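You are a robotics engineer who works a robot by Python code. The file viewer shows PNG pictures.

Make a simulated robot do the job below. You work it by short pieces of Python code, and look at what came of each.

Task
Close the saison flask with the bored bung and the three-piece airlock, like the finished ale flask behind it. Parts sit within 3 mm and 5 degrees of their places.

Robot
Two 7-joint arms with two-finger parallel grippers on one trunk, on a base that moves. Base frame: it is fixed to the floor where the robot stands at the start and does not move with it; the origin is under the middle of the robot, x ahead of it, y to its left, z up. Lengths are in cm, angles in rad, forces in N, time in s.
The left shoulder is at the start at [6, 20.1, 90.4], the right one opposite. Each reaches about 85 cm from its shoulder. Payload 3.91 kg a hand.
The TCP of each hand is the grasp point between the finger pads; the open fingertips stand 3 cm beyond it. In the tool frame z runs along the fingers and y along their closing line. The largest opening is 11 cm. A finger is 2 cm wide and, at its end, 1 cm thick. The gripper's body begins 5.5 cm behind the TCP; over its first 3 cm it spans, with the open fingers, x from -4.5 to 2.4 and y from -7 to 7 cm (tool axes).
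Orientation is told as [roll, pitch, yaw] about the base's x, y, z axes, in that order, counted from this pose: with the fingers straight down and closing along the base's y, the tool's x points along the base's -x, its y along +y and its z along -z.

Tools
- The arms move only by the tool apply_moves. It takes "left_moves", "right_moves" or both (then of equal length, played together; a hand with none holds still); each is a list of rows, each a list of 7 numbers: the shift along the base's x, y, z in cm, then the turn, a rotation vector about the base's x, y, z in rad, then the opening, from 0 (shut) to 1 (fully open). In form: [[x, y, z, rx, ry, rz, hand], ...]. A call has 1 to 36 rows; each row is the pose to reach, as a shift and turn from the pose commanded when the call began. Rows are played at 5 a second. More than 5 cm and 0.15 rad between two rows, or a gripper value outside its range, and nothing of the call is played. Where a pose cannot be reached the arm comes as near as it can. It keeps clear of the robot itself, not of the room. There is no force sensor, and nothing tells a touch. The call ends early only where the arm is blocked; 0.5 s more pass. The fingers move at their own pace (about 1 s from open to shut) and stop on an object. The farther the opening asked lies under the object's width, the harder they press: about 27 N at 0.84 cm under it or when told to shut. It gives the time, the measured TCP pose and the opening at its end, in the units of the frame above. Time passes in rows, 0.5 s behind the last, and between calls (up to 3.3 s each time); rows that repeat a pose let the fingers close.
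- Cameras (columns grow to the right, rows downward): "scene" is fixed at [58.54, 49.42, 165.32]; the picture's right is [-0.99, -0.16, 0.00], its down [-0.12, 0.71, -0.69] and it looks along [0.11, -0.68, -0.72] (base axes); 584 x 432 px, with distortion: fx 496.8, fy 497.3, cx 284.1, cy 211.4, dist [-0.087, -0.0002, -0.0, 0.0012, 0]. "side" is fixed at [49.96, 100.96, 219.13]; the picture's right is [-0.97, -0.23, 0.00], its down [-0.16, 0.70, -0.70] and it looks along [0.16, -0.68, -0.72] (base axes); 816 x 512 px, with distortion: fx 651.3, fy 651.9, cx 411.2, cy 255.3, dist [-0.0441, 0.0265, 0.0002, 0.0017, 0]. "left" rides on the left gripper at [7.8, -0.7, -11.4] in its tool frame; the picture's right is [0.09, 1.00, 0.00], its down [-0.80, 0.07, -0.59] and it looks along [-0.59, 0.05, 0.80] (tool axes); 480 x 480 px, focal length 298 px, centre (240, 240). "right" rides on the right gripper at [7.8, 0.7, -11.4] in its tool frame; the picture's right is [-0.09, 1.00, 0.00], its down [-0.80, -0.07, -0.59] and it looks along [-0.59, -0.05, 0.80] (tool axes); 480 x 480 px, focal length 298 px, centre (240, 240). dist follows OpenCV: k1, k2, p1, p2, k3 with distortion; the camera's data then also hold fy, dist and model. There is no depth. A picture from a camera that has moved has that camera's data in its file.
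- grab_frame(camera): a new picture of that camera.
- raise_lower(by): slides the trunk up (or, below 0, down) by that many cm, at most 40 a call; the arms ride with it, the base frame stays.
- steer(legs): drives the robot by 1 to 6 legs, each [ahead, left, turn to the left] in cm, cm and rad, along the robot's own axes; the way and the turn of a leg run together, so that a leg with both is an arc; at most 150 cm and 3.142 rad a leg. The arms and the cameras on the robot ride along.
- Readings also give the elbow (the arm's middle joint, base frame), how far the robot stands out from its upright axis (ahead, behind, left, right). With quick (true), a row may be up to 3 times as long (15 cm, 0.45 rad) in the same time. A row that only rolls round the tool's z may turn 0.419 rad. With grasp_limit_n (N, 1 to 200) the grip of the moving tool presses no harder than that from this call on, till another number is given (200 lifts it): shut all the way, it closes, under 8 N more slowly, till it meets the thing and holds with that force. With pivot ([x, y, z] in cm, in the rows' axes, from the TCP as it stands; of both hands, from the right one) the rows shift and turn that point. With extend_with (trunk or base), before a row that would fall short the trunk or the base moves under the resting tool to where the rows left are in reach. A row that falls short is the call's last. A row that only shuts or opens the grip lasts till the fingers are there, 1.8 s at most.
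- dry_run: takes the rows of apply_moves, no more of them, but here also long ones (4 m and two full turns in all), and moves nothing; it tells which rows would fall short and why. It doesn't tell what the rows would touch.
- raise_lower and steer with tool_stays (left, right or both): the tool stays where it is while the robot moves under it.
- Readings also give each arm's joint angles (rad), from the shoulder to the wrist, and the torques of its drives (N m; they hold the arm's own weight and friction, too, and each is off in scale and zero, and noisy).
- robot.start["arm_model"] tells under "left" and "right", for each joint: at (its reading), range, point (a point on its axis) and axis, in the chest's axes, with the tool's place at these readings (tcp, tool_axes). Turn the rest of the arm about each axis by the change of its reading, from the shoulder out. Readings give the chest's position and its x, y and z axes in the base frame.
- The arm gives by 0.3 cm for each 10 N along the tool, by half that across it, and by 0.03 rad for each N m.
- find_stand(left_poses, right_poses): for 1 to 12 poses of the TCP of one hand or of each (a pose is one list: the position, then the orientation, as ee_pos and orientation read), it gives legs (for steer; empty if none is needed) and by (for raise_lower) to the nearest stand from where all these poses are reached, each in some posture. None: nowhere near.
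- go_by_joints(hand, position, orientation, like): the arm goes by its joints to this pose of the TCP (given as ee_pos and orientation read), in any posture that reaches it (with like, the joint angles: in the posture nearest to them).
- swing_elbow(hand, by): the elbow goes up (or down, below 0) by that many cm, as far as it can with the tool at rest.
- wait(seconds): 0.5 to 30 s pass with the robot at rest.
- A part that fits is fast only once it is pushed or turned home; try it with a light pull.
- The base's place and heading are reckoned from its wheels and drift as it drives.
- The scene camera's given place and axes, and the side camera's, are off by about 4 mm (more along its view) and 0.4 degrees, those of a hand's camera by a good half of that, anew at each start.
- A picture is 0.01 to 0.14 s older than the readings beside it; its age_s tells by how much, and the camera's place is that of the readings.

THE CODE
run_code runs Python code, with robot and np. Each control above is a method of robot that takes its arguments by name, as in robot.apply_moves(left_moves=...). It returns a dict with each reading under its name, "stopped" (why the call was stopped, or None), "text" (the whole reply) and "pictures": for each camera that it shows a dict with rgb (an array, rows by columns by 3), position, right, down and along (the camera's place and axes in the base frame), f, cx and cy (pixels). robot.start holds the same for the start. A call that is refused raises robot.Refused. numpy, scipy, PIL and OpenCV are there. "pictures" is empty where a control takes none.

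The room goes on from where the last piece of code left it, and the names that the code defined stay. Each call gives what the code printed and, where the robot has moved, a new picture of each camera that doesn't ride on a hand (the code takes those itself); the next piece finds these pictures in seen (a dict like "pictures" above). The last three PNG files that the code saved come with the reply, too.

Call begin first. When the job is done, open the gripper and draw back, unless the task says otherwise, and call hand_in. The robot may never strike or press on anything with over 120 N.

Request:
begin()

```text
The code runs in /workdir/runs/start0.
t: 0.0
left_ee_pos: [43.02, 11.69, 115.25]
left_orientation: [0.001, 0.0, 0.001]
left_gripper_width: 11.01
left_joint angles: [-0.707, 0.426, -0.257, 0.866, -0.229, 2.011, 0.382]
left_joint torques: [-2.76, -10.99, 1.2, -8.49, 0.09, 0.08, 0.18]
left_elbow: [16.84, 22.16, 122.75]
right_ee_pos: [38.59, -22.19, 113.02]
right_orientation: [0.0, 0.002, 0.0]
right_gripper_width: 11.0
right_joint angles: [-0.403, 0.138, -0.031, 1.18, -0.344, 1.934, 0.265]
right_joint torques: [-2.77, -5.56, 1.53, -5.64, 0.0, 0.02, 0.01]
right_elbow: [10.23, -29.77, 122.55]
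trunk travel left (down, up): [-34.8, 24.2]
robot x, y, heading: [-0.08, 0.14, 0.003]
stands out: [48.0, 28.7, 29.8, 37.1]
chest position: [0.17, -0.02, 90.47]
chest axes: [[1.0, 0.0, -0.0015], [0.0, 1.0, 0.0003], [0.0015, -0.0003, 1.0]]
at 0 s; pictures: scene, side
```

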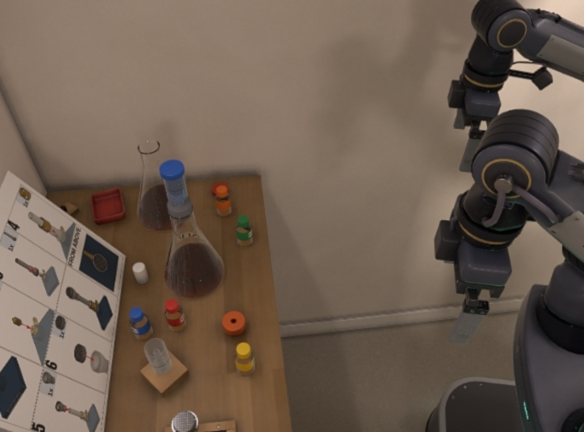

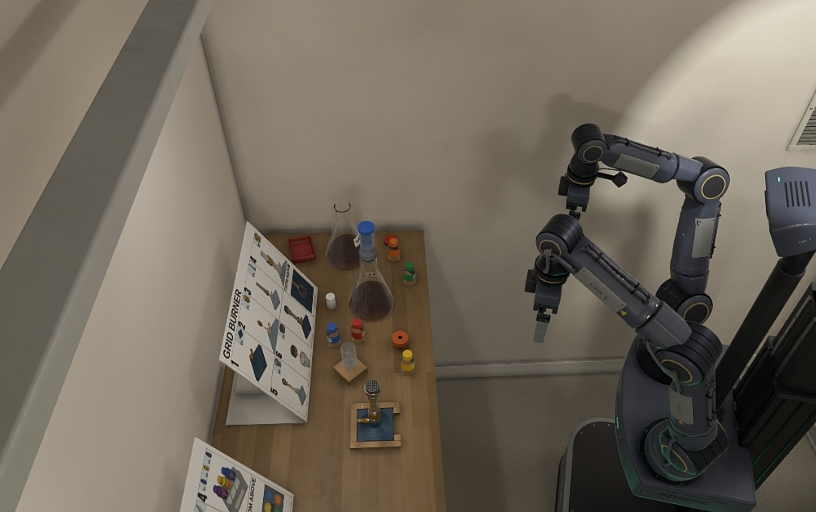

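```python
import cv2, json
from PIL import Image
print(robot.start.keys())
print(robot.start['arm_model'])
print(robot.start['text'])
P=robot.start['pictures']
for k,v in P.items(): print(k,{a:(b if a!='rgb' else b.shape) for a,b in v.items()})
def save(img,name,box=None,s=1):
    if box is not None:
        img=img[box[1]:box[3],box[0]:box[2]]
    if s!=1: img=cv2.resize(img,None,fx=s,fy=s,interpolation=cv2.INTER_CUBIC)
    Image.fromarray(img).save(name)
save(P['scene']['rgb'],'a.png',(40,120,300,432),3.5)
save(P['side']['rgb'],'b.png',(260,190,460,460),4)
r=robot.grab_frame(camera='left'); print(r['text'])
r2=robot.grab_frame(camera='right')
save(np.hstack([r['pictures']['left']['rgb'],r2['pictures']['right']['rgb']]),'c.png')
```

```text
dict_keys(['stopped', 'text', 't', 'left_ee_pos', 'left_orientation', 'left_gripper_width', 'left_joint angles', 'left_joint torques', 'left_elbow', 'right_ee_pos', 'right_orientation', 'right_gripper_width', 'right_joint angles', 'right_joint torques', 'right_elbow', 'trunk travel left (down, up)', 'robot x, y, heading', 'stands out', 'chest position', 'chest axes', 'pictures', 'arm_model'])
{'left': {'at': [-0.70721, 0.42638, -0.25726, 0.86638, -0.22881, 2.00975, 0.38135], 'range': [[-2.25147, 2.25147], [-1.46608, 2.05949], [-2.56563, 2.56563], [0.03491, 2.6529], [-2.86234, 2.86234], [-2.00713, 2.00713], [-3.00197, 3.00197]], 'point': [[5.89, 14.65, -15.09], [5.87, 20.17, 0.02], [9.04, 20.78, 9.64], [16.44, 22.2, 32.06], [24.82, 18.84, 36.33], [42.62, 11.7, 45.4], [42.64, 11.7, 38.4]], 'axis': [[-0.0014, 0.3432, 0.9393], [0.6501, 0.714, -0.2599], [-0.313, -0.0601, -0.9479], [0.4525, 0.868, -0.2045], [-0.839, 0.3367, -0.4275], [0.3722, 0.9282, 0.0005], [-0.0027, 0.0005, 1.0]], 'slides': [False, False, False, False, False, False, False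], 'tcp': [42.68, 11.69, 24.9], 'tool_axes': [[-1.0, -0.0001, -0.0027], [-0.0001, 1.0, -0.0005], [0.0027, -0.0005, -1.0]]}, 'right': {'at': [-0.40335, 0.13788, -0.03194, 1.17967, -0.34418, 1.93452, 0.26546], 'range': [[-2.25147, 2.25147], [-1.46608, 2.05949], [-2.56563, 2.56563], [0.03491, 2.6529], [-2.86234, 2.86234], [-2.00713, 2.00713], [-3.00197, 3.00197]], 'point': [[5.89, -14.6, -15.08], [5.87, -20.11, 0.04], [7.13, -23.04, 9.66], [10.09, -29.87, 32.12], [19.09, -27.42, 35.69], [38.21, -22.21, 43.28], [38.22, -22.21, 36.28]], 'axis': [[0.0014, 0.3426, -0.9395], [-0.3929, 0.8641, 0.3145], [0.125, -0.2887, 0.9492], [-0.3636, 0.8769, 0.3145], [0.9011, 0.2454, 0.3575], [-0.2625, 0.9649, -0.0006], [0.0019, -0.0001, -1.0]], 'slides': [False, False, False, False, False, False, False], 'tcp': [38.25, -22.21, 22.78], 'tool_axes': [[-1.0, -0.0001, -0.0019], [-0.0001, 1.0, -0.0001], [0.0019, -0.0001, -1.0]]}}
t: 0.0
left_ee_pos: [43.02, 11.69, 115.25]
left_orientation: [0.001, 0.0, 0.001]
left_gripper_width: 11.01
left_joint angles: [-0.707, 0.426, -0.257, 0.866, -0.229, 2.011, 0.382]
left_joint torques: [-2.76, -10.99, 1.2, -8.49, 0.09, 0.08, 0.18]
left_elbow: [16.84, 22.16, 122.75]
right_ee_pos: [38.59, -22.19, 113.02]
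right_orientation: [0.0, 0.002, 0.0]
right_gripper_width: 11.0
right_joint angles: [-0.403, 0.138, -0.031, 1.18, -0.344, 1.934, 0.265]
right_joint torques: [-2.77, -5.56, 1.53, -5.64, 0.0, 0.02, 0.01]
right_elbow: [10.23, -29.77, 122.55]
trunk travel left (down, up): [-34.8, 24.2]
robot x, y, heading: [-0.08, 0.14, 0.003]
stands out: [48.0, 28.7, 29.8, 37.1]
chest position: [0.17, -0.02, 90.47]
chest axes: [[1.0, 0.0, -0.0015], [0.0, 1.0, 0.0003], [0.0015, -0.0003, 1.0]]
scene {'position': array([ 58.54,  49.42, 165.32]), 'right': array([-0.9871, -0.1604,  0.    ]), 'down': array([-0.1158,  0.7125, -0.692 ]), 'along': array([ 0.111 , -0.683 , -0.7219]), 'f': 496.8, 'cx': 284.1, 'cy': 211.4, 'fy': 497.3, 'dist': array([-0.087 , -0.0002, -0.    ,  0.0012,  0.    ]), 'model': 'radial', 'age_s': 0.063, 'rgb': (432, 584, 3)}
right {'position': array([ 30.93, -21.66, 124.47]), 'right': array([8.790e-02, 9.961e-01, 4.000e-04]), 'down': array([ 0.8015, -0.0709,  0.5938]), 'along': array([ 0.5916, -0.0519, -0.8046]), 'f': 298.0, 'cx': 240.0, 'cy': 240.0, 'age_s': 0.03, 'rgb': (480, 480, 3)}
left {'position': array([ 35.19,  10.94, 126.57]), 'right': array([-8.730e-02,  9.962e-01,  9.000e-04]), 'down': array([0.802 , 0.0697, 0.5932]), 'along': array([ 0.5909,  0.0525, -0.805 ]), 'f': 298.0, 'cx': 240.0, 'cy': 240.0, 'age_s': 0.016, 'rgb': (480, 480, 3)}
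side {'position': array([ 49.96, 100.96, 219.13]), 'right': array([-0.9736, -0.2282,  0.    ]), 'down': array([-0.1633,  0.6964, -0.6988]), 'along': array([ 0.1595, -0.6804, -0.7153]), 'f': 651.3, 'cx': 411.2, 'cy': 255.3, 'fy': 651.9, 'dist': array([-0.0441,  0.0265,  0.0002,  0.0017,  0.    ]), 'model': 'radial', 'age_s': 0.064, 'rgb': (512, 816, 3)}
taken
at 0 s; pictures: a.png, b.png, c.png
```

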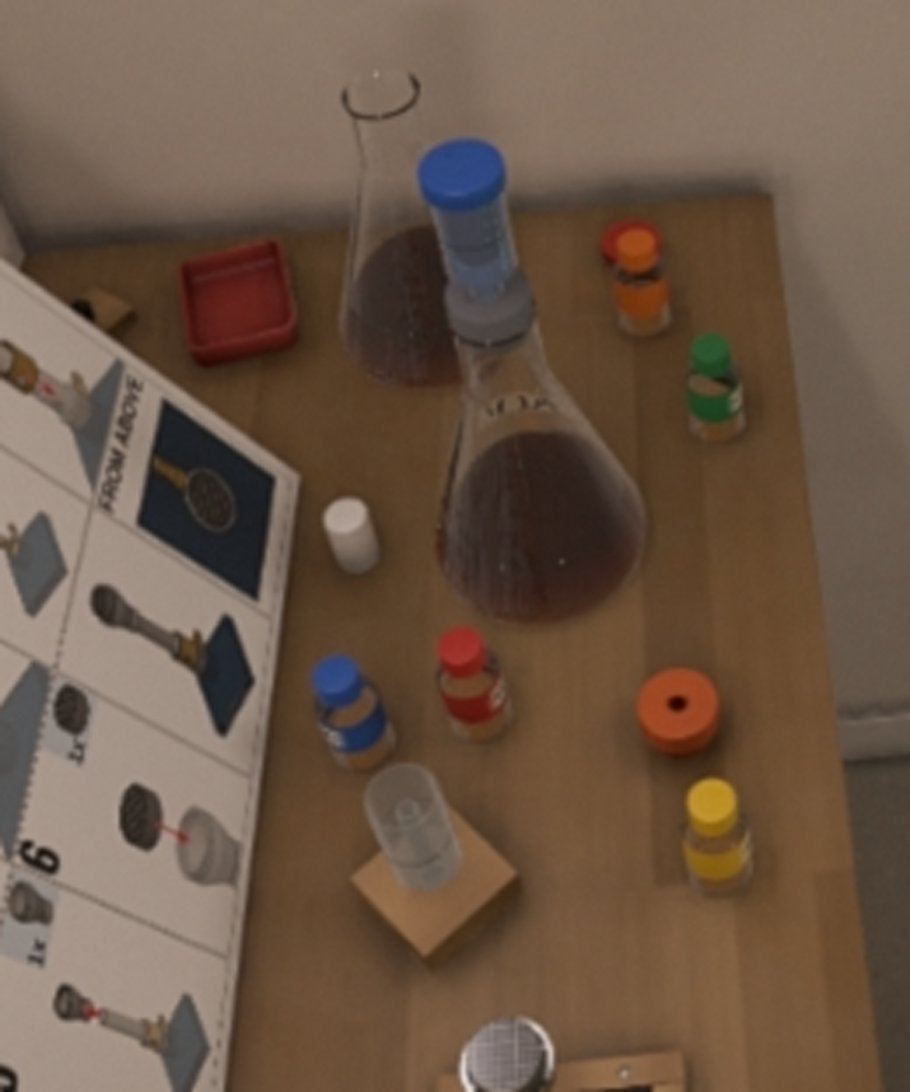

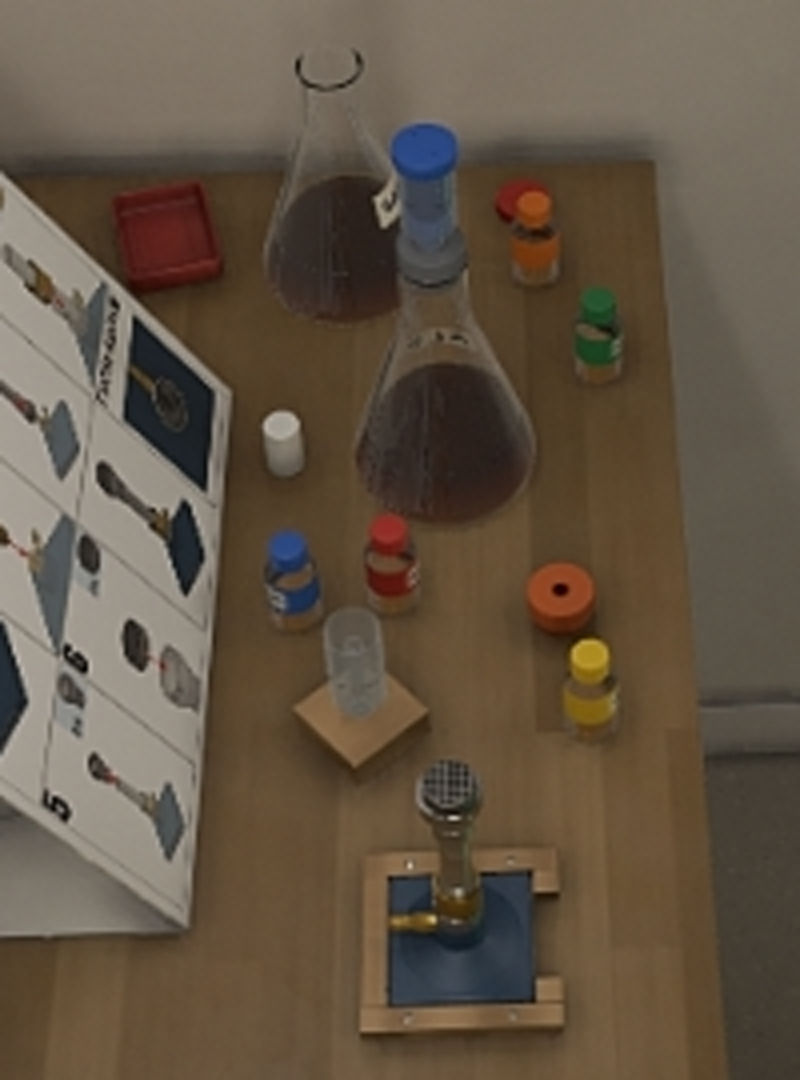

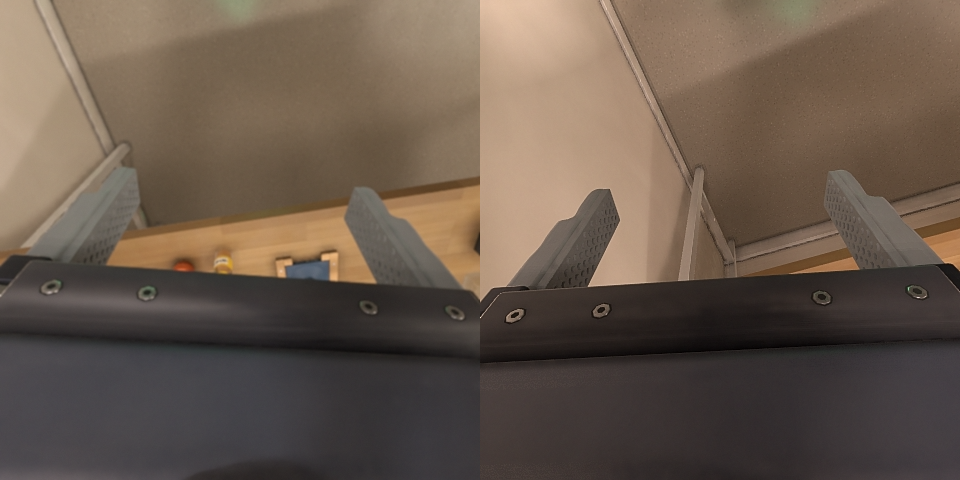

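```python
def ray(c,u,v):
    K=np.array([[c['f'],0,c['cx']],[0,c.get('fy',c['f']),c['cy']],[0,0,1.]])
    d=np.array(c.get('dist',np.zeros(5)),float)
    p=cv2.undistortPoints(np.array([[[u,v]]],float),K,d)[0,0]
    r=p[0]*np.array(c['right'])+p[1]*np.array(c['down'])+np.array(c['along'])
    return np.array(c['position'],float), r/np.linalg.norm(r)
def proj(c,X):
    X=np.atleast_2d(np.array(X,float))-c['position']
    Rm=np.array([c['right'],c['down'],c['along']])
    q=X@Rm.T
    K=np.array([[c['f'],0,c['cx']],[0,c.get('fy',c['f']),c['cy']],[0,0,1.]])
    d=np.array(c.get('dist',np.zeros(5)),float)
    p,_=cv2.projectPoints(q.reshape(-1,1,3),np.zeros(3),np.zeros(3),K,d)
    return p.reshape(-1,2)
def tri(obs):
    A=np.zeros((3,3));b=np.zeros(3)
    rs=[ray(*o) for o in obs]
    for o,d in rs:
        M=np.eye(3)-np.outer(d,d);A+=M;b+=M@o
    X=np.linalg.solve(A,b)
    return X,[round(float(np.linalg.norm(np.cross(X-o,d))),2) for o,d in rs]
def onz(c,u,v,z):
    o,d=ray(c,u,v);return o+d*(z-o[2])/d[2]
np.set_printoptions(precision=2,suppress=True)
S=P['scene'];D=P['side']
pts={'tablecorner':((772,196),(654,160)),'mouth':((380,93),(329,66)),'bluecap':((462,168),(425,147)),'bung':((677,703),(560,589)),'white':((346,516),(282,424)),'body':((404,794),(353,629)),'redcap':((630,240),(522,198)),'yellow':((711,799),(590,653)),'green':((711,349),(598,299)),'orange':((636,243),(534,203)),'redb':((460,644),(388,527)),'blueb':((337,673),(288,545)),'blockcorner':((427,953),(355,766)),'burner':((507,1058),(449,784))}
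for k,(a,b) in pts.items():
    print(k,*tri([(S,40+a[0]/3.5,120+a[1]/3.5),(D,260+b[0]/4,190+b[1]/4)]))
save(P['side']['rgb'],'a.png',None,2)
```

```text
tablecorner [ 80.89 -48.34  74.77] [0.0, 0.0]
mouth [ 98.64 -24.43 101.76] [0.03, 0.03]
bluecap [ 86.89  -8.8  111.03] [0.01, 0.01]
bung [75.82  2.67 85.  ] [0.14, 0.14]
white [97.33 -5.82 85.77] [0.13, 0.13]
body [85.79 13.75 92.19] [0.16, 0.16]
redcap [ 88.65 -36.36  80.15] [0.0, 0.0]
yellow [72.02 10.27 89.56] [0.13, 0.13]
green [ 79.28 -22.11  85.69] [0.09, 0.09]
orange [ 85.75 -29.21  87.06] [0.01, 0.01]
redb [86.91  3.38 88.96] [0.13, 0.13]
blueb [92.76  6.03 88.71] [0.11, 0.11]
blockcorner [85.05 17.72 83.66] [0.17, 0.17]
burner [75.66 27.33 99.44] [0.19, 0.19]
at 0 s; pictures: a.png
```

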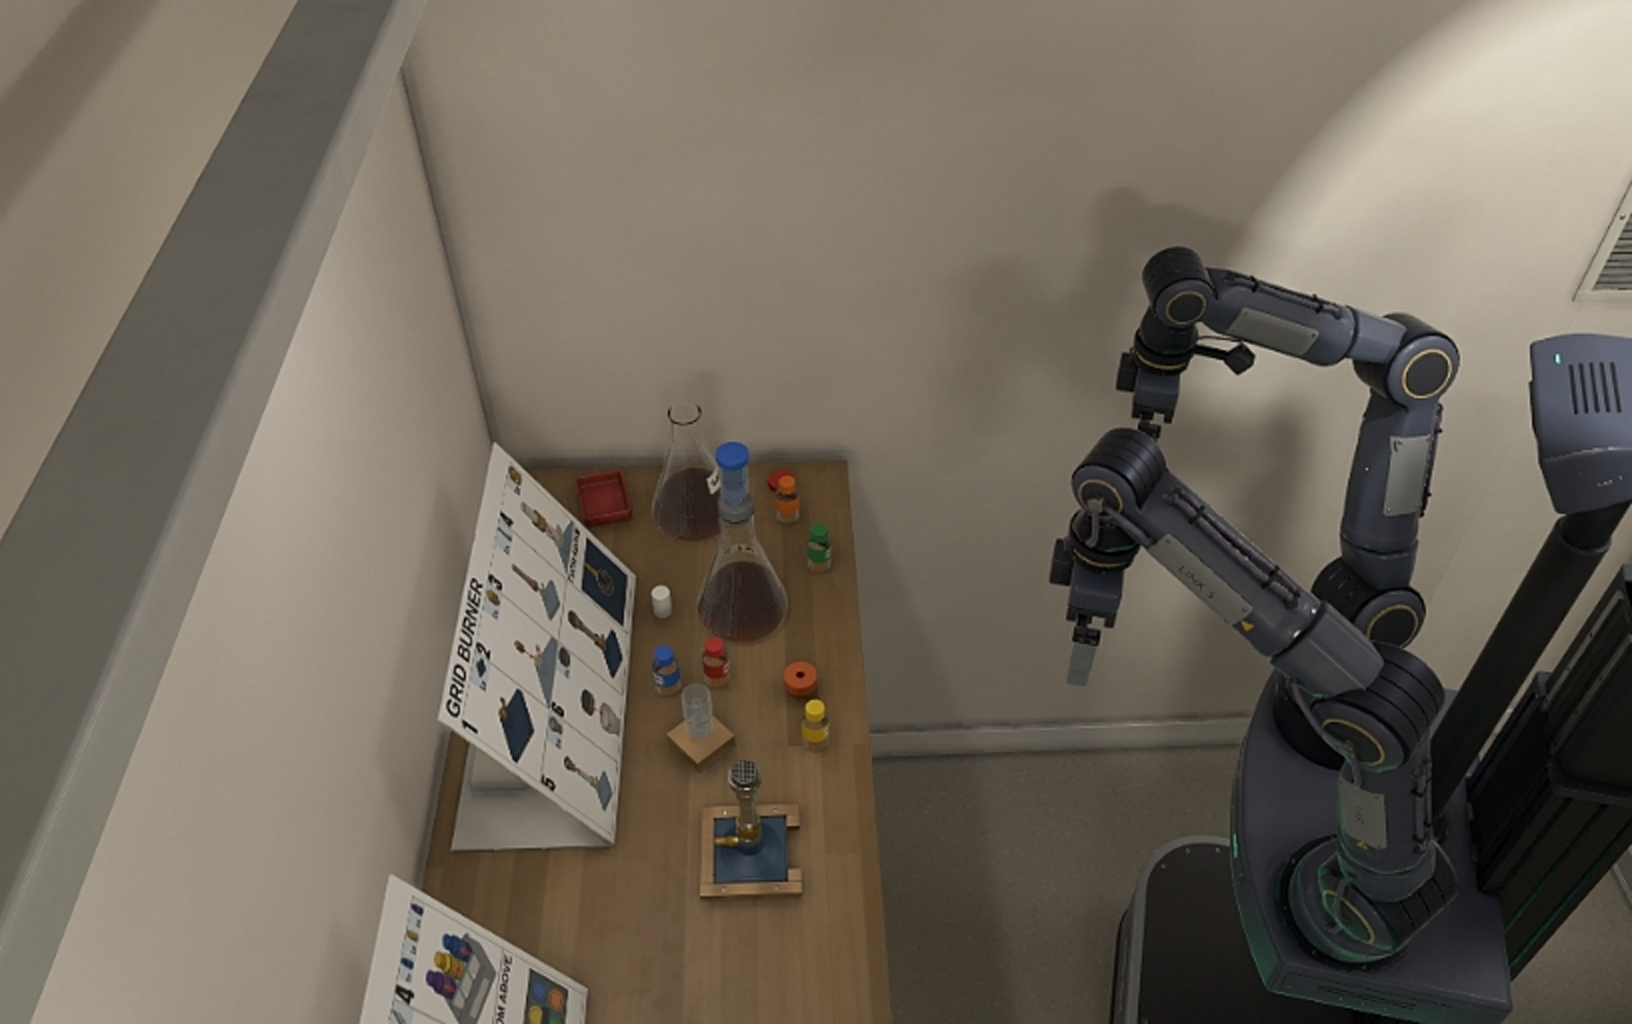

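```python
from scipy.spatial.transform import Rotation as Rot
R0=np.diag([-1.,1,-1])
def o2R(o): return Rot.from_euler('xyz',o).as_matrix()@R0
def R2o(R): return Rot.from_matrix(R@R0.T).as_euler('xyz')
st={'last':robot.start}
def upd(r):
    st['last']=r; return r
def pose(h):
    r=st['last']; return np.array(r[h+'_ee_pos'],float), o2R(r[h+'_orientation'])
cmd={h:list(pose(h)) for h in ('left','right')}
grip={'left':1.0,'right':1.0}
def resync():
    for h in cmd: cmd[h]=list(pose(h))
def rows_to(h,p,R=None,g=None,step=3.0,astep=0.12,n=None):
    p0,Rc=cmd[h]
    if R is None: R=Rc
    if g is None: g=grip[h]
    dp=np.array(p,float)-p0; rv=Rot.from_matrix(R@Rc.T).as_rotvec()
    if n is None: n=max(1,int(np.ceil(max(np.linalg.norm(dp)/step,np.linalg.norm(rv)/astep))))
    return [list(dp*(i+1)/n)+list(rv*(i+1)/n)+[g] for i in range(n)]
def show(r,h):
    print(h,'t',r['t'],'pos',r[h+'_ee_pos'],'ori',r[h+'_orientation'],'w',r[h+'_gripper_width'],'stopped',r['stopped'])
    print('   q',r[h+'_joint angles'],'elbow',r[h+'_elbow'])
def go(h,p,R=None,g=None,step=3.0,astep=0.12,hold=0,verbose=True,**kw):
    if R is None: R=cmd[h][1]
    p=np.array(p,float)
    rows=rows_to(h,p,R,g,step,astep)
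    if len(rows)+hold>36:
        m=len(rows)//2
        pm=cmd[h][0]+np.array(rows[m-1][:3]); Rm=Rot.from_rotvec(rows[m-1][3:6]).as_matrix()@cmd[h][1]
        r=go(h,pm,Rm,g,step,astep,0,False,**kw)
        if r['stopped']: 
            show(r,h); return r
        return go(h,p,R,g,step,astep,hold,verbose,**kw)
    rows=rows+[rows[-1]]*hold
    r=upd(robot.apply_moves(**{h+'_moves':[[float(x) for x in w] for w in rows]},**kw))
    if g is not None: grip[h]=g
    if r['stopped']:
        print(r['text']); cmd[h]=list(pose(h))
    else: cmd[h]=[p,R]
    if verbose: show(r,h)
    return r
def dry(h,p,R=None):
    rows=rows_to(h,p,R,None,5,0.15)
    if len(rows)>36: rows=rows_to(h,p,R,None,n=36)
    r=robot.dry_run(**{h+'_moves':[[float(x) for x in w] for w in rows]})
    print(r['text']); return r
shots={}
def snap(h,name):
    r=robot.grab_frame(camera=h); c=dict(r['pictures'][h]); 
    if h in ('left','right'):
        c['tcp'],c['R']=pose(h); c['hand']=h
    shots[name]=c; return c
dry('left',[52,5,122],o2R([0,-0.45,0]))
dry('right',[52,-25,122],o2R([0,-0.45,0]))
```

```text
every row is in reach
every row is in reach
at 0 s; pictures: scene, side
```

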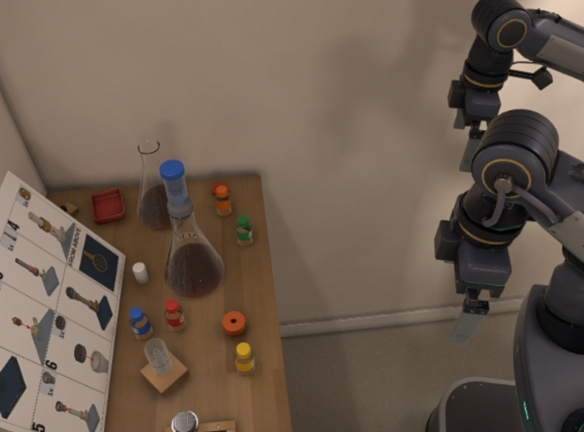

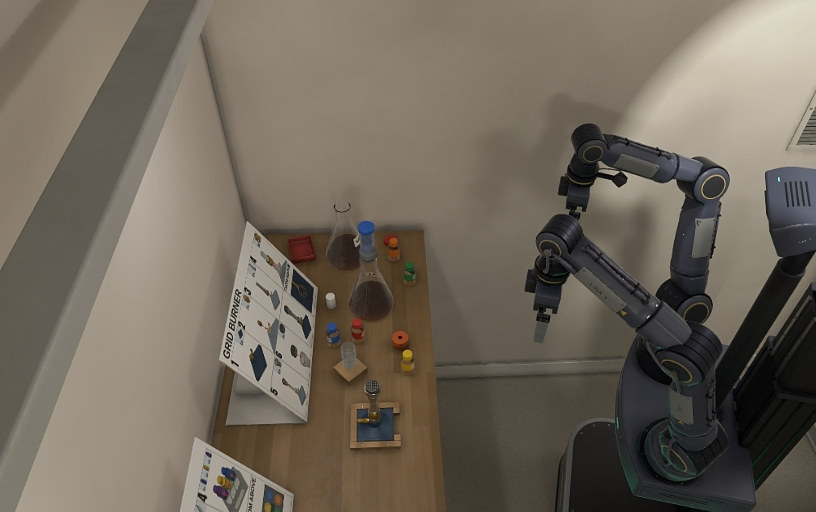

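```python
go('left',[60,8,118],o2R([0,-0.6,0]))
go('right',[60,-25,118],o2R([0,-0.6,0.1]))
a=snap('left','L1');b=snap('right','R1')
def up(c): return c['rgb'][::-1,::-1]
save(a['rgb'],'a.png',(0,0,480,320),2.5);save(b['rgb'],'b.png',(0,0,480,320),2.5)
```

```text
left t 1.7 pos [59.96, 8.0, 117.94] ori [0.002, -0.597, 0.0] w 11.01 stopped None
   q [-0.653, 0.672, -0.276, 0.543, -0.367, 1.517, 0.302] elbow [22.74, 17.08, 119.65]
right t 4.5 pos [59.87, -25.12, 118.08] ori [0.001, -0.602, 0.098] w 11.0 stopped None
   q [-0.237, 0.468, -0.03, 0.644, -0.339, 1.471, -0.058] elbow [20.66, -27.19, 120.06]
at 5 s; pictures: scene, side, a.png, b.png
```

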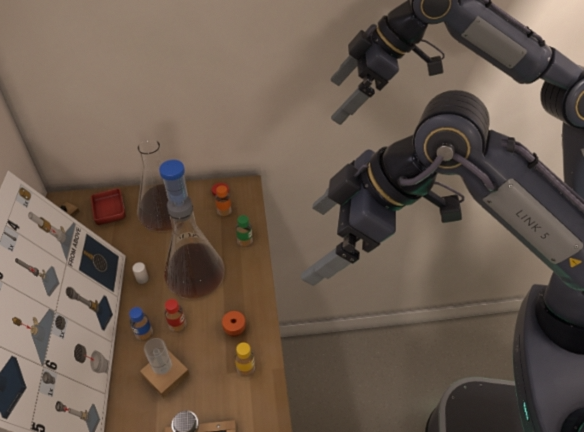

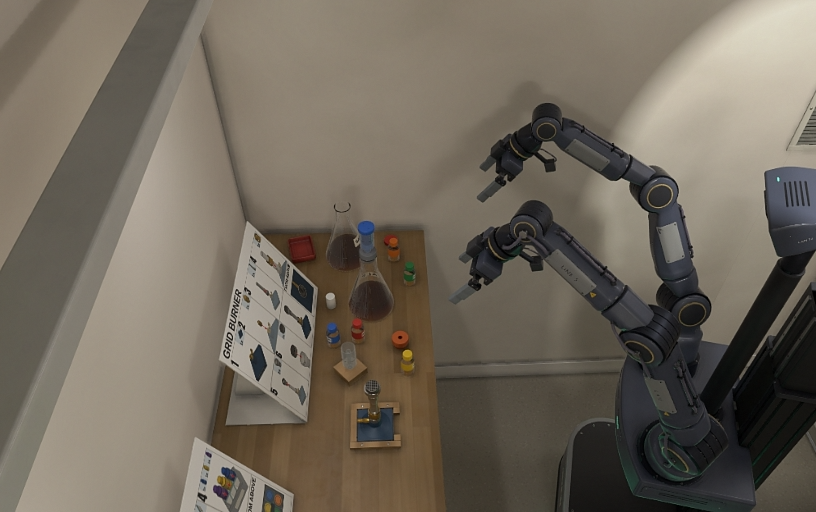

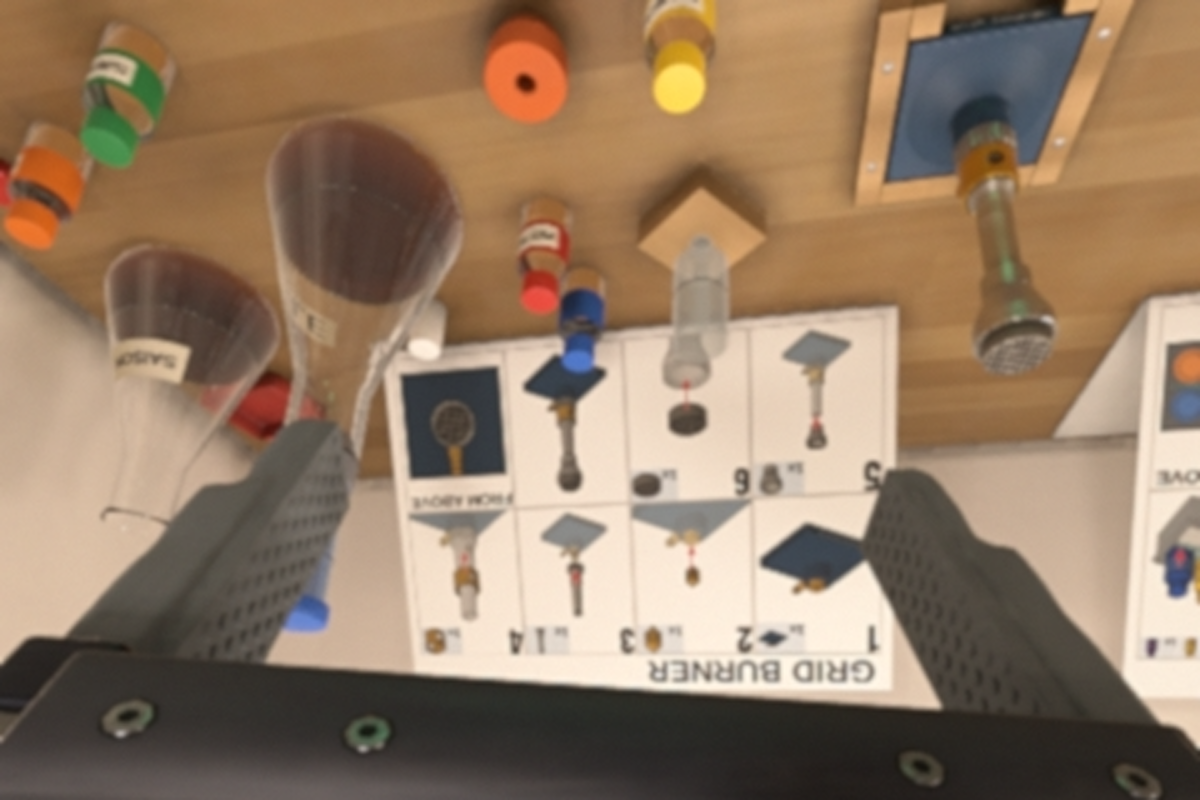

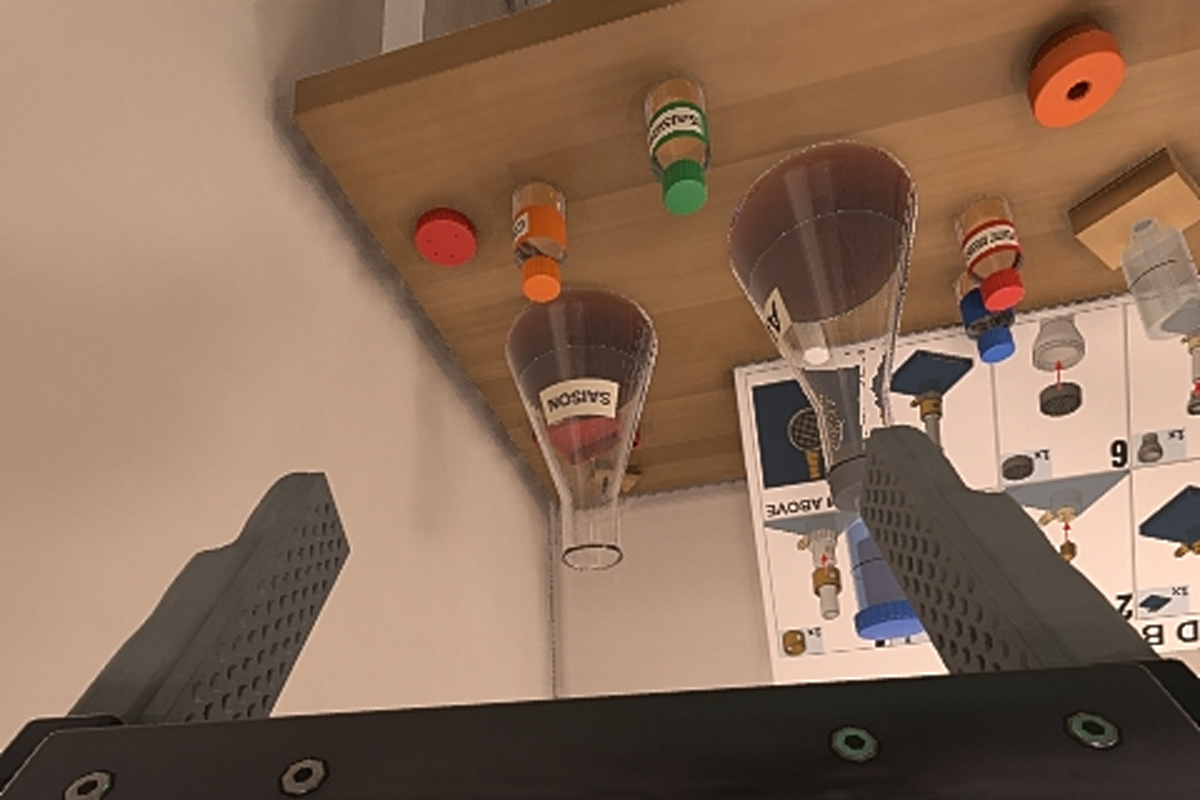

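```python
L=shots['L1'];Rr=shots['R1']
def T(s=None,d=None,l=None,r=None):
    o=[]
    if s: o.append((S,40+(s[0]+.5)/3.5-.5,120+(s[1]+.5)/3.5-.5))
    if d: o.append((D,260+(d[0]+.5)/4-.5,190+(d[1]+.5)/4-.5))
    if l: o.append((L,(l[0]+.5)/2.5-.5,(l[1]+.5)/2.5-.5))
    if r: o.append((Rr,(r[0]+.5)/2.5-.5,(r[1]+.5)/2.5-.5))
    return tri(o)
W={}
for k,v in {'corner':((772,196),(654,160),None,(294,118)),
'mouth':((380,93),(329,66),None,(592,556)),
'bluecap':((462,168),(425,147),None,(890,623)),
'bung':((677,703),(560,589),(525,82),(1078,90)),
'white':((346,516),(282,424),(424,347),(817,355)),
'body':((404,794),(353,629),(699,343),(1170,320)),
'redcap':((630,240),(522,198),None,(445,241)),
'yellow':((711,799),(590,653),(679,90),None),
'green':((711,349),(598,299),(108,146),(685,197)),
'orange':((636,243),(534,203),(30,231),(541,287)),
'redb':((460,644),(388,527),(540,298),(1003,296)),
'blueb':((337,673),(288,545),(578,360),(996,349)),
'burner':((507,1058),(449,784),(1014,350),None),
'signBR':((298,476),(231,393),(384,356),(734,368))}.items():
    W[k]=T(*v)[0];print(k,*T(*v))
print('signTR',*tri([(S,9,172),(D,247.5,222),(L,415/2.5,670/2.5)]))
print('signTL',*tri([(D,219.5,360.5),(L,892/2.5,689/2.5)]))
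print('signBL',*tri([(D,307,422),(L,897/2.5,307/2.5)]))
zt=W['corner'][2]
for u,v in [(425,230),(445,510)]: print(onz(D,u,v,zt))
print(onz(Rr,553/2.5,500/2.5,zt))
```

```text
corner [ 79.23 -40.63  82.  ] [0.02, 0.33, 0.34]
mouth [ 98.54 -24.07 101.96] [0.12, 0.22, 0.34]
bluecap [ 86.6   -8.03 111.65] [0.13, 0.23, 0.34]
bung [75.64  3.05 85.08] [0.32, 0.54, 0.75, 0.19]
white [97.01 -5.19 85.95] [0.38, 0.67, 0.66, 0.43]
body [85.7  14.1  92.22] [0.27, 0.51, 0.87, 0.37]
redcap [ 87.73 -33.47  82.89] [0.17, 0.34, 0.48]
yellow [71.76 10.76 90.02] [0.28, 0.46, 0.69]
green [ 78.39 -18.56  89.13] [0.33, 0.51, 0.68, 0.15]
orange [ 85.12 -26.81  89.  ] [0.38, 0.48, 0.68, 0.19]
redb [86.66  3.99 89.24] [0.35, 0.58, 0.84, 0.24]
blueb [92.46  6.71 89.15] [0.34, 0.52, 0.78, 0.34]
burner [75.45 27.57 99.58] [0.18, 0.5, 0.62]
signBR [102.89 -10.1   82.49] [0.29, 0.41, 0.68, 0.3]
signTR [117.78  -6.58 107.38] [0.41, 0.55, 0.95]
signTL [105.72  34.87 108.84] [0.42, 0.42]
signBL [91.17 30.72 83.21] [0.5, 0.5]
[ 78.9  -40.97  82.  ]
[56.16 42.98 82.  ]
[127.98 -27.13  82.  ]
at 5 s; pictures: none, as the robot has not moved
```

```python
for z in (25,30,35): print(onz(D,560,470,z),onz(S,428,430,z))
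r=upd(robot.raise_lower(by=22)); resync(); print(r['text'])
go('left',[42,16,130],o2R([0,-0.2,0]))
go('right',[42,-20,130],o2R([0,-0.2,0]))
r=upd(robot.steer(legs=[[0,0,0.267],[32,-10,0]])); resync(); print(r['text'])
```

```text
[25.77 -2.01 25.  ] [26.78 -6.16 25.  ]
[26.39  0.64 30.  ] [27.91 -4.18 30.  ]
[27.01  3.29 35.  ] [29.04 -2.2  35.  ]
t: 7.7
left_ee_pos: [60.11, 7.93, 139.75]
left_orientation: [0.002, -0.598, -0.002]
left_gripper_width: 11.01
left_joint angles: [-0.656, 0.665, -0.276, 0.557, -0.368, 1.508, 0.305]
left_joint torques: [-3.94, -15.53, 0.69, -9.26, -0.07, -0.7, 0.16]
left_elbow: [22.51, 17.28, 141.67]
right_ee_pos: [60.12, -24.96, 140.02]
right_orientation: [0.005, -0.601, 0.097]
right_gripper_width: 11.0
right_joint angles: [-0.237, 0.468, -0.031, 0.646, -0.337, 1.47, -0.056]
right_joint torques: [-5.13, -11.26, 1.25, -6.05, -0.02, -0.58, -0.02]
right_elbow: [20.73, -27.16, 142.06]
trunk travel left (down, up): [-56.8, 2.2]
robot x, y, heading: [-0.08, 0.14, 0.003]
stands out: [63.1, 28.7, 29.8, 33.8]
chest position: [0.34, -0.03, 112.32]
chest axes: [[1.0, 0.0, -0.0023], [0.0, 1.0, 0.0005], [0.0023, -0.0005, 1.0]]
left t 10.4 pos [41.8, 16.11, 130.26] ori [-0.004, -0.204, 0.002] w 11.01 stopped None
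   q [-0.73, 0.134, -0.276, 1.412, -0.361, 1.562, 0.417] elbow [9.38, 28.79, 144.96]
right t 12.5 pos [41.78, -20.04, 129.97] ori [-0.002, -0.206, -0.002] w 11.0 stopped None
   q [-0.412, 0.086, -0.019, 1.429, -0.4, 1.564, 0.347] elbow [8.47, -30.86, 144.37]
t: 15.9
left_ee_pos: [70.49, 25.1, 130.44]
left_orientation: [-0.004, -0.201, 0.268]
left_gripper_width: 11.01
left_joint angles: [-0.73, 0.136, -0.276, 1.408, -0.361, 1.564, 0.417]
left_joint torques: [-1.95, -6.23, 1.53, -9.24, 0.01, -0.24, 0.2]
left_elbow: [35.93, 29.0, 144.94]
right_ee_pos: [79.77, -9.76, 130.06]
right_orientation: [-0.001, -0.203, 0.263]
right_gripper_width: 11.0
right_joint angles: [-0.412, 0.087, -0.019, 1.426, -0.398, 1.566, 0.347]
right_joint torques: [-2.77, -5.68, 1.82, -6.14, -0.09, -0.21, 0.02]
right_elbow: [50.82, -28.65, 144.56]
trunk travel left (down, up): [-56.8, 2.2]
robot x, y, heading: [34.27, -1.38, 0.266]
stands out: [45.0, 28.7, 36.1, 37.9]
chest position: [34.66, -1.26, 112.43]
chest axes: [[0.9651, 0.2617, -0.0015], [-0.2617, 0.9651, 0.0002], [0.0015, 0.0003, 1.0]]
at 16 s; pictures: scene, side
```

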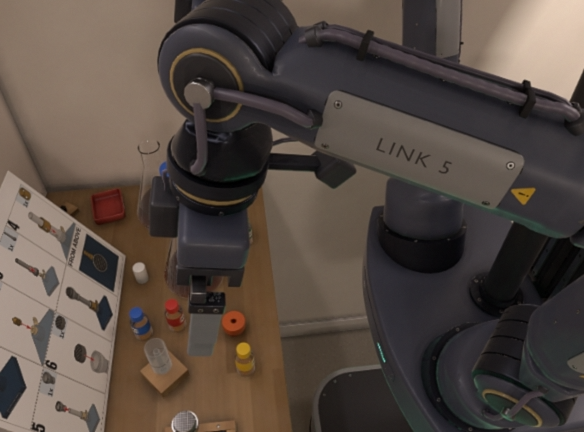

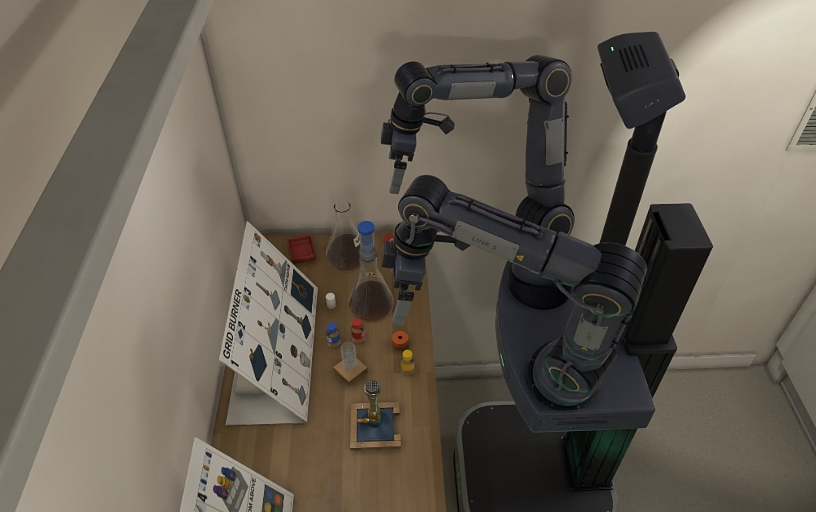

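```python
TH=0.266
Q=Rot.from_euler('z',TH).as_matrix()
def Tw(p): return Q@np.array(p,float)
def Tt(p): return (Q.T@np.array(p,float).T).T
def TR(roll=0,pitch=0,yaw=0): return Q@o2R([roll,pitch,yaw])
def show(r,h):
    R=Q.T@o2R(r[h+'_orientation'])
    print(h,'t',r['t'],'Tpos',Tt(r[h+'_ee_pos']),'Tori',np.round(R2o(R),3).tolist(),'w',r[h+'_gripper_width'],'stopped',r['stopped'])
    print('   q',r[h+'_joint angles'],'Telbow',Tt(r[h+'_elbow']),'tq',r[h+'_joint torques'])
def G(h,p,R=None,**kw): return go(h,Tw(p),R,**kw)
def view(c,name,box=(0,0,480,300),s=2.5,flip=True):
    img=c['rgb'][box[1]:box[3],box[0]:box[2]]
    img=cv2.resize(img,None,fx=s,fy=s,interpolation=cv2.INTER_CUBIC)
    Image.fromarray(img).save(name)
for k in W: print(k,Tt(W[k]))
G('right',[80,-25,122],TR(0,-0.2,0))
c=snap('right','R2'); view(c,'a.png')
G('right',[80,-40,122],TR(0,-0.35,0))
c=snap('right','R3'); view(c,'b.png')
```

```text
corner [ 65.77 -60.03  82.  ]
mouth [ 88.75 -49.13 101.96]
bluecap [ 81.44 -30.51 111.65]
bung [ 73.78 -16.94  85.08]
white [ 92.23 -30.51  85.95]
body [86.39 -8.92 92.22]
redcap [ 75.85 -55.35  82.89]
yellow [72.07 -8.48 90.02]
green [ 70.76 -38.51  89.13]
orange [ 75.08 -48.24  89.  ]
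redb [ 84.66 -18.93  89.24]
blueb [ 90.97 -17.83  89.15]
burner [80.04  6.77 99.58]
signBR [ 96.62 -36.79  82.49]
right t 17.2 Tpos [ 80.16 -25.07 121.92] Tori [-0.003, -0.203, -0.005] w 11.0 stopped None
   q [-0.407, 0.284, -0.019, 1.489, -0.408, 1.325, 0.447] Telbow [ 47.63 -38.05 144.2 ] tq [-3.8, -8.81, 1.81, -5.82, -0.07, -0.28, -0.02]
right t 18.9 Tpos [ 80.1  -39.92 122.04] Tori [-0.002, -0.35, 0.003] w 11.0 stopped None
   q [-0.161, 0.094, -0.141, 1.58, -0.358, 1.131, 0.054] Telbow [ 41.82 -41.57 144.16] tq [-3.48, -6.74, 2.06, -6.62, -0.12, -0.26, 0.06]
at 19 s; pictures: scene, side, a.png, b.png
```

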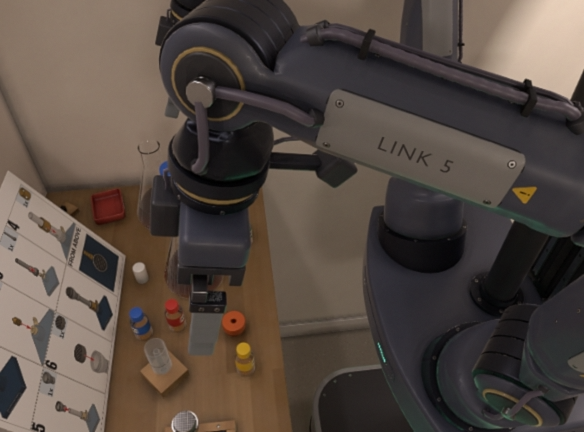

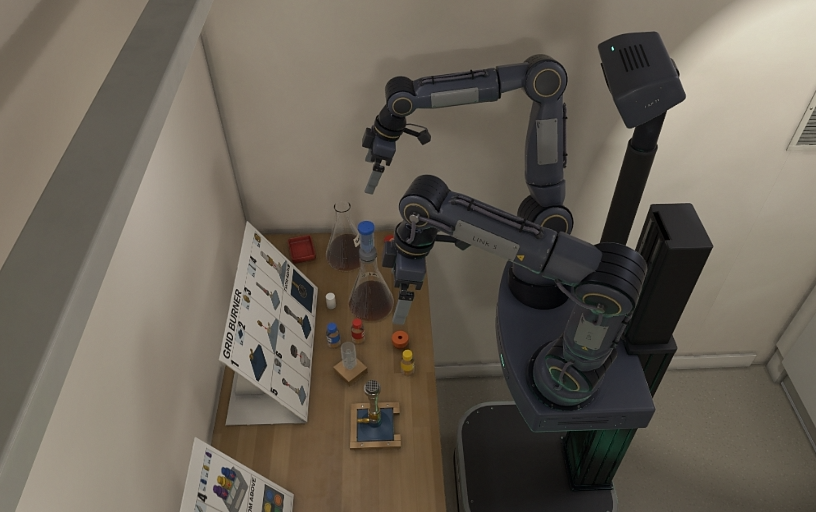

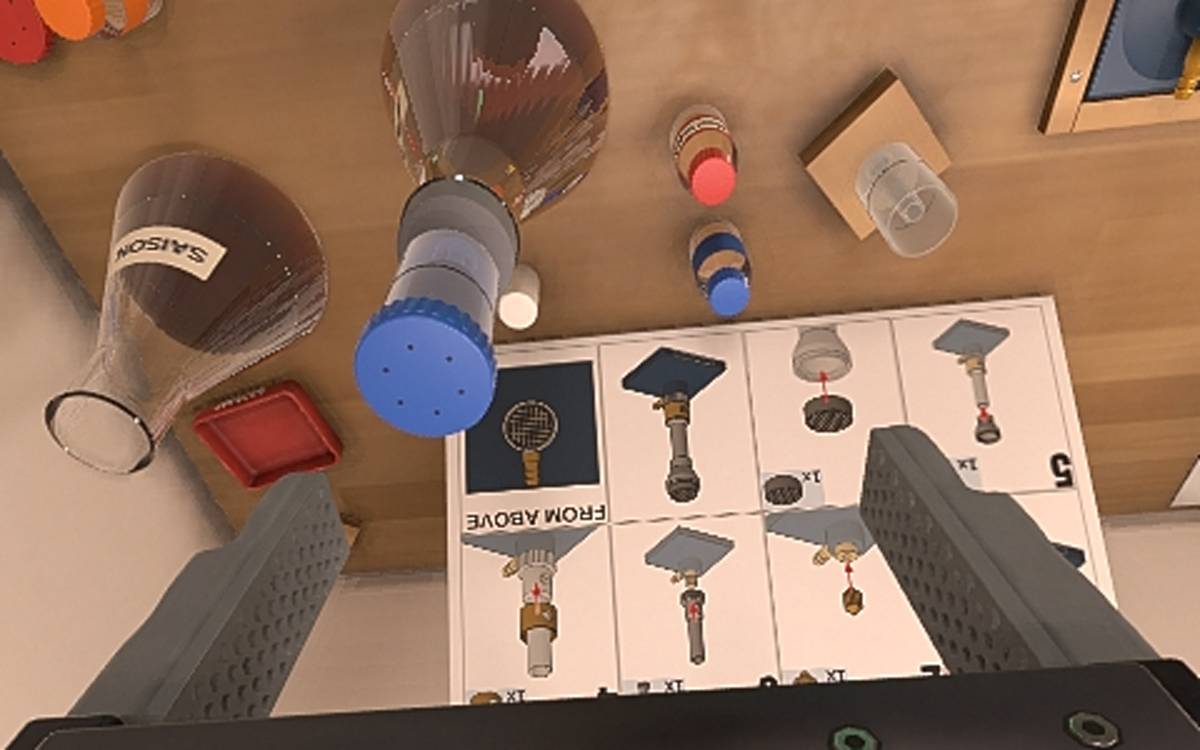

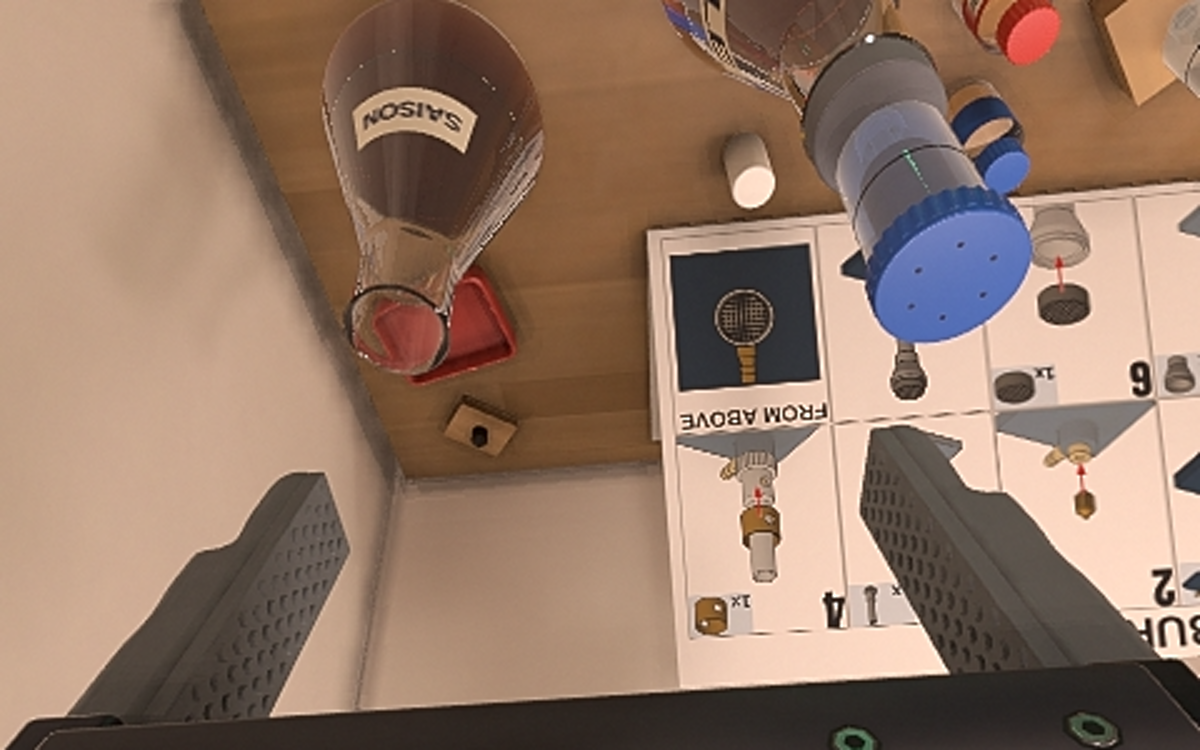

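```python
G('left',[66,22,128],TR(0,-0.2,0))
G('right',[72,-42,122],TR(0,-0.1,0)); snap('right','R4')
G('right',[72,-16,122],TR(0,-0.2,0)); snap('right','R5')
G('right',[72,-14,108],TR(0,-0.2,0)); snap('right','R6')
G('right',[82,-10,106],TR(0,-0.2,0)); snap('right','R7')
view(shots['R4'],'a.png');view(shots['R6'],'b.png');view(shots['R7'],'c.png')
```

```text
left t 21.1 Tpos [ 65.76  22.07 127.87] Tori [-0.004, -0.201, 0.002] w 11.01 stopped None
   q [-0.583, -0.267, -0.396, 1.655, -0.476, 1.583, 0.115] Telbow [ 31.31  25.59 141.46] tq [-0.74, 2.53, 2.5, -8.87, 0.06, -0.26, 0.22]
right t 22.8 Tpos [ 72.14 -42.18 121.91] Tori [-0.004, -0.102, 0.002] w 11.0 stopped None
   q [-0.138, 0.003, -0.157, 1.618, -0.353, 1.412, -0.005] Telbow [ 38.89 -42.02 144.05] tq [-2.1, -4.89, 2.04, -6.38, 0.04, -0.1, -0.02]
right t 25.2 Tpos [ 72.25 -16.06 122.12] Tori [0.001, -0.199, 0.006] w 11.0 stopped None
   q [-0.536, 0.243, 0.175, 1.649, -0.445, 1.349, 0.785] Telbow [ 45.48 -38.21 144.36] tq [-2.44, -7.46, 1.62, -5.96, -0.07, -0.24, -0.03]
right t 26.8 Tpos [ 72.32 -14.04 108.07] Tori [0.001, -0.198, 0.006] w 11.0 stopped None
   q [-0.522, 0.415, 0.115, 1.929, -0.567, 0.923, 0.963] Telbow [ 50.92 -34.66 143.96] tq [-3.04, -9.31, 1.73, -5.19, -0.06, -0.14, -0.04]
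right t 28.1 Tpos [ 82.1   -9.87 106.01] Tori [0.001, -0.198, 0.006] w 11.0 stopped None
   q [-0.483, 0.705, 0.094, 1.557, -0.565, 0.972, 0.859] Telbow [ 58.16 -29.55 140.17] tq [-4.25, -13.3, 1.9, -5.7, -0.23, -0.21, -0.02]
at 28 s; pictures: scene, side, a.png, b.png, c.png
```

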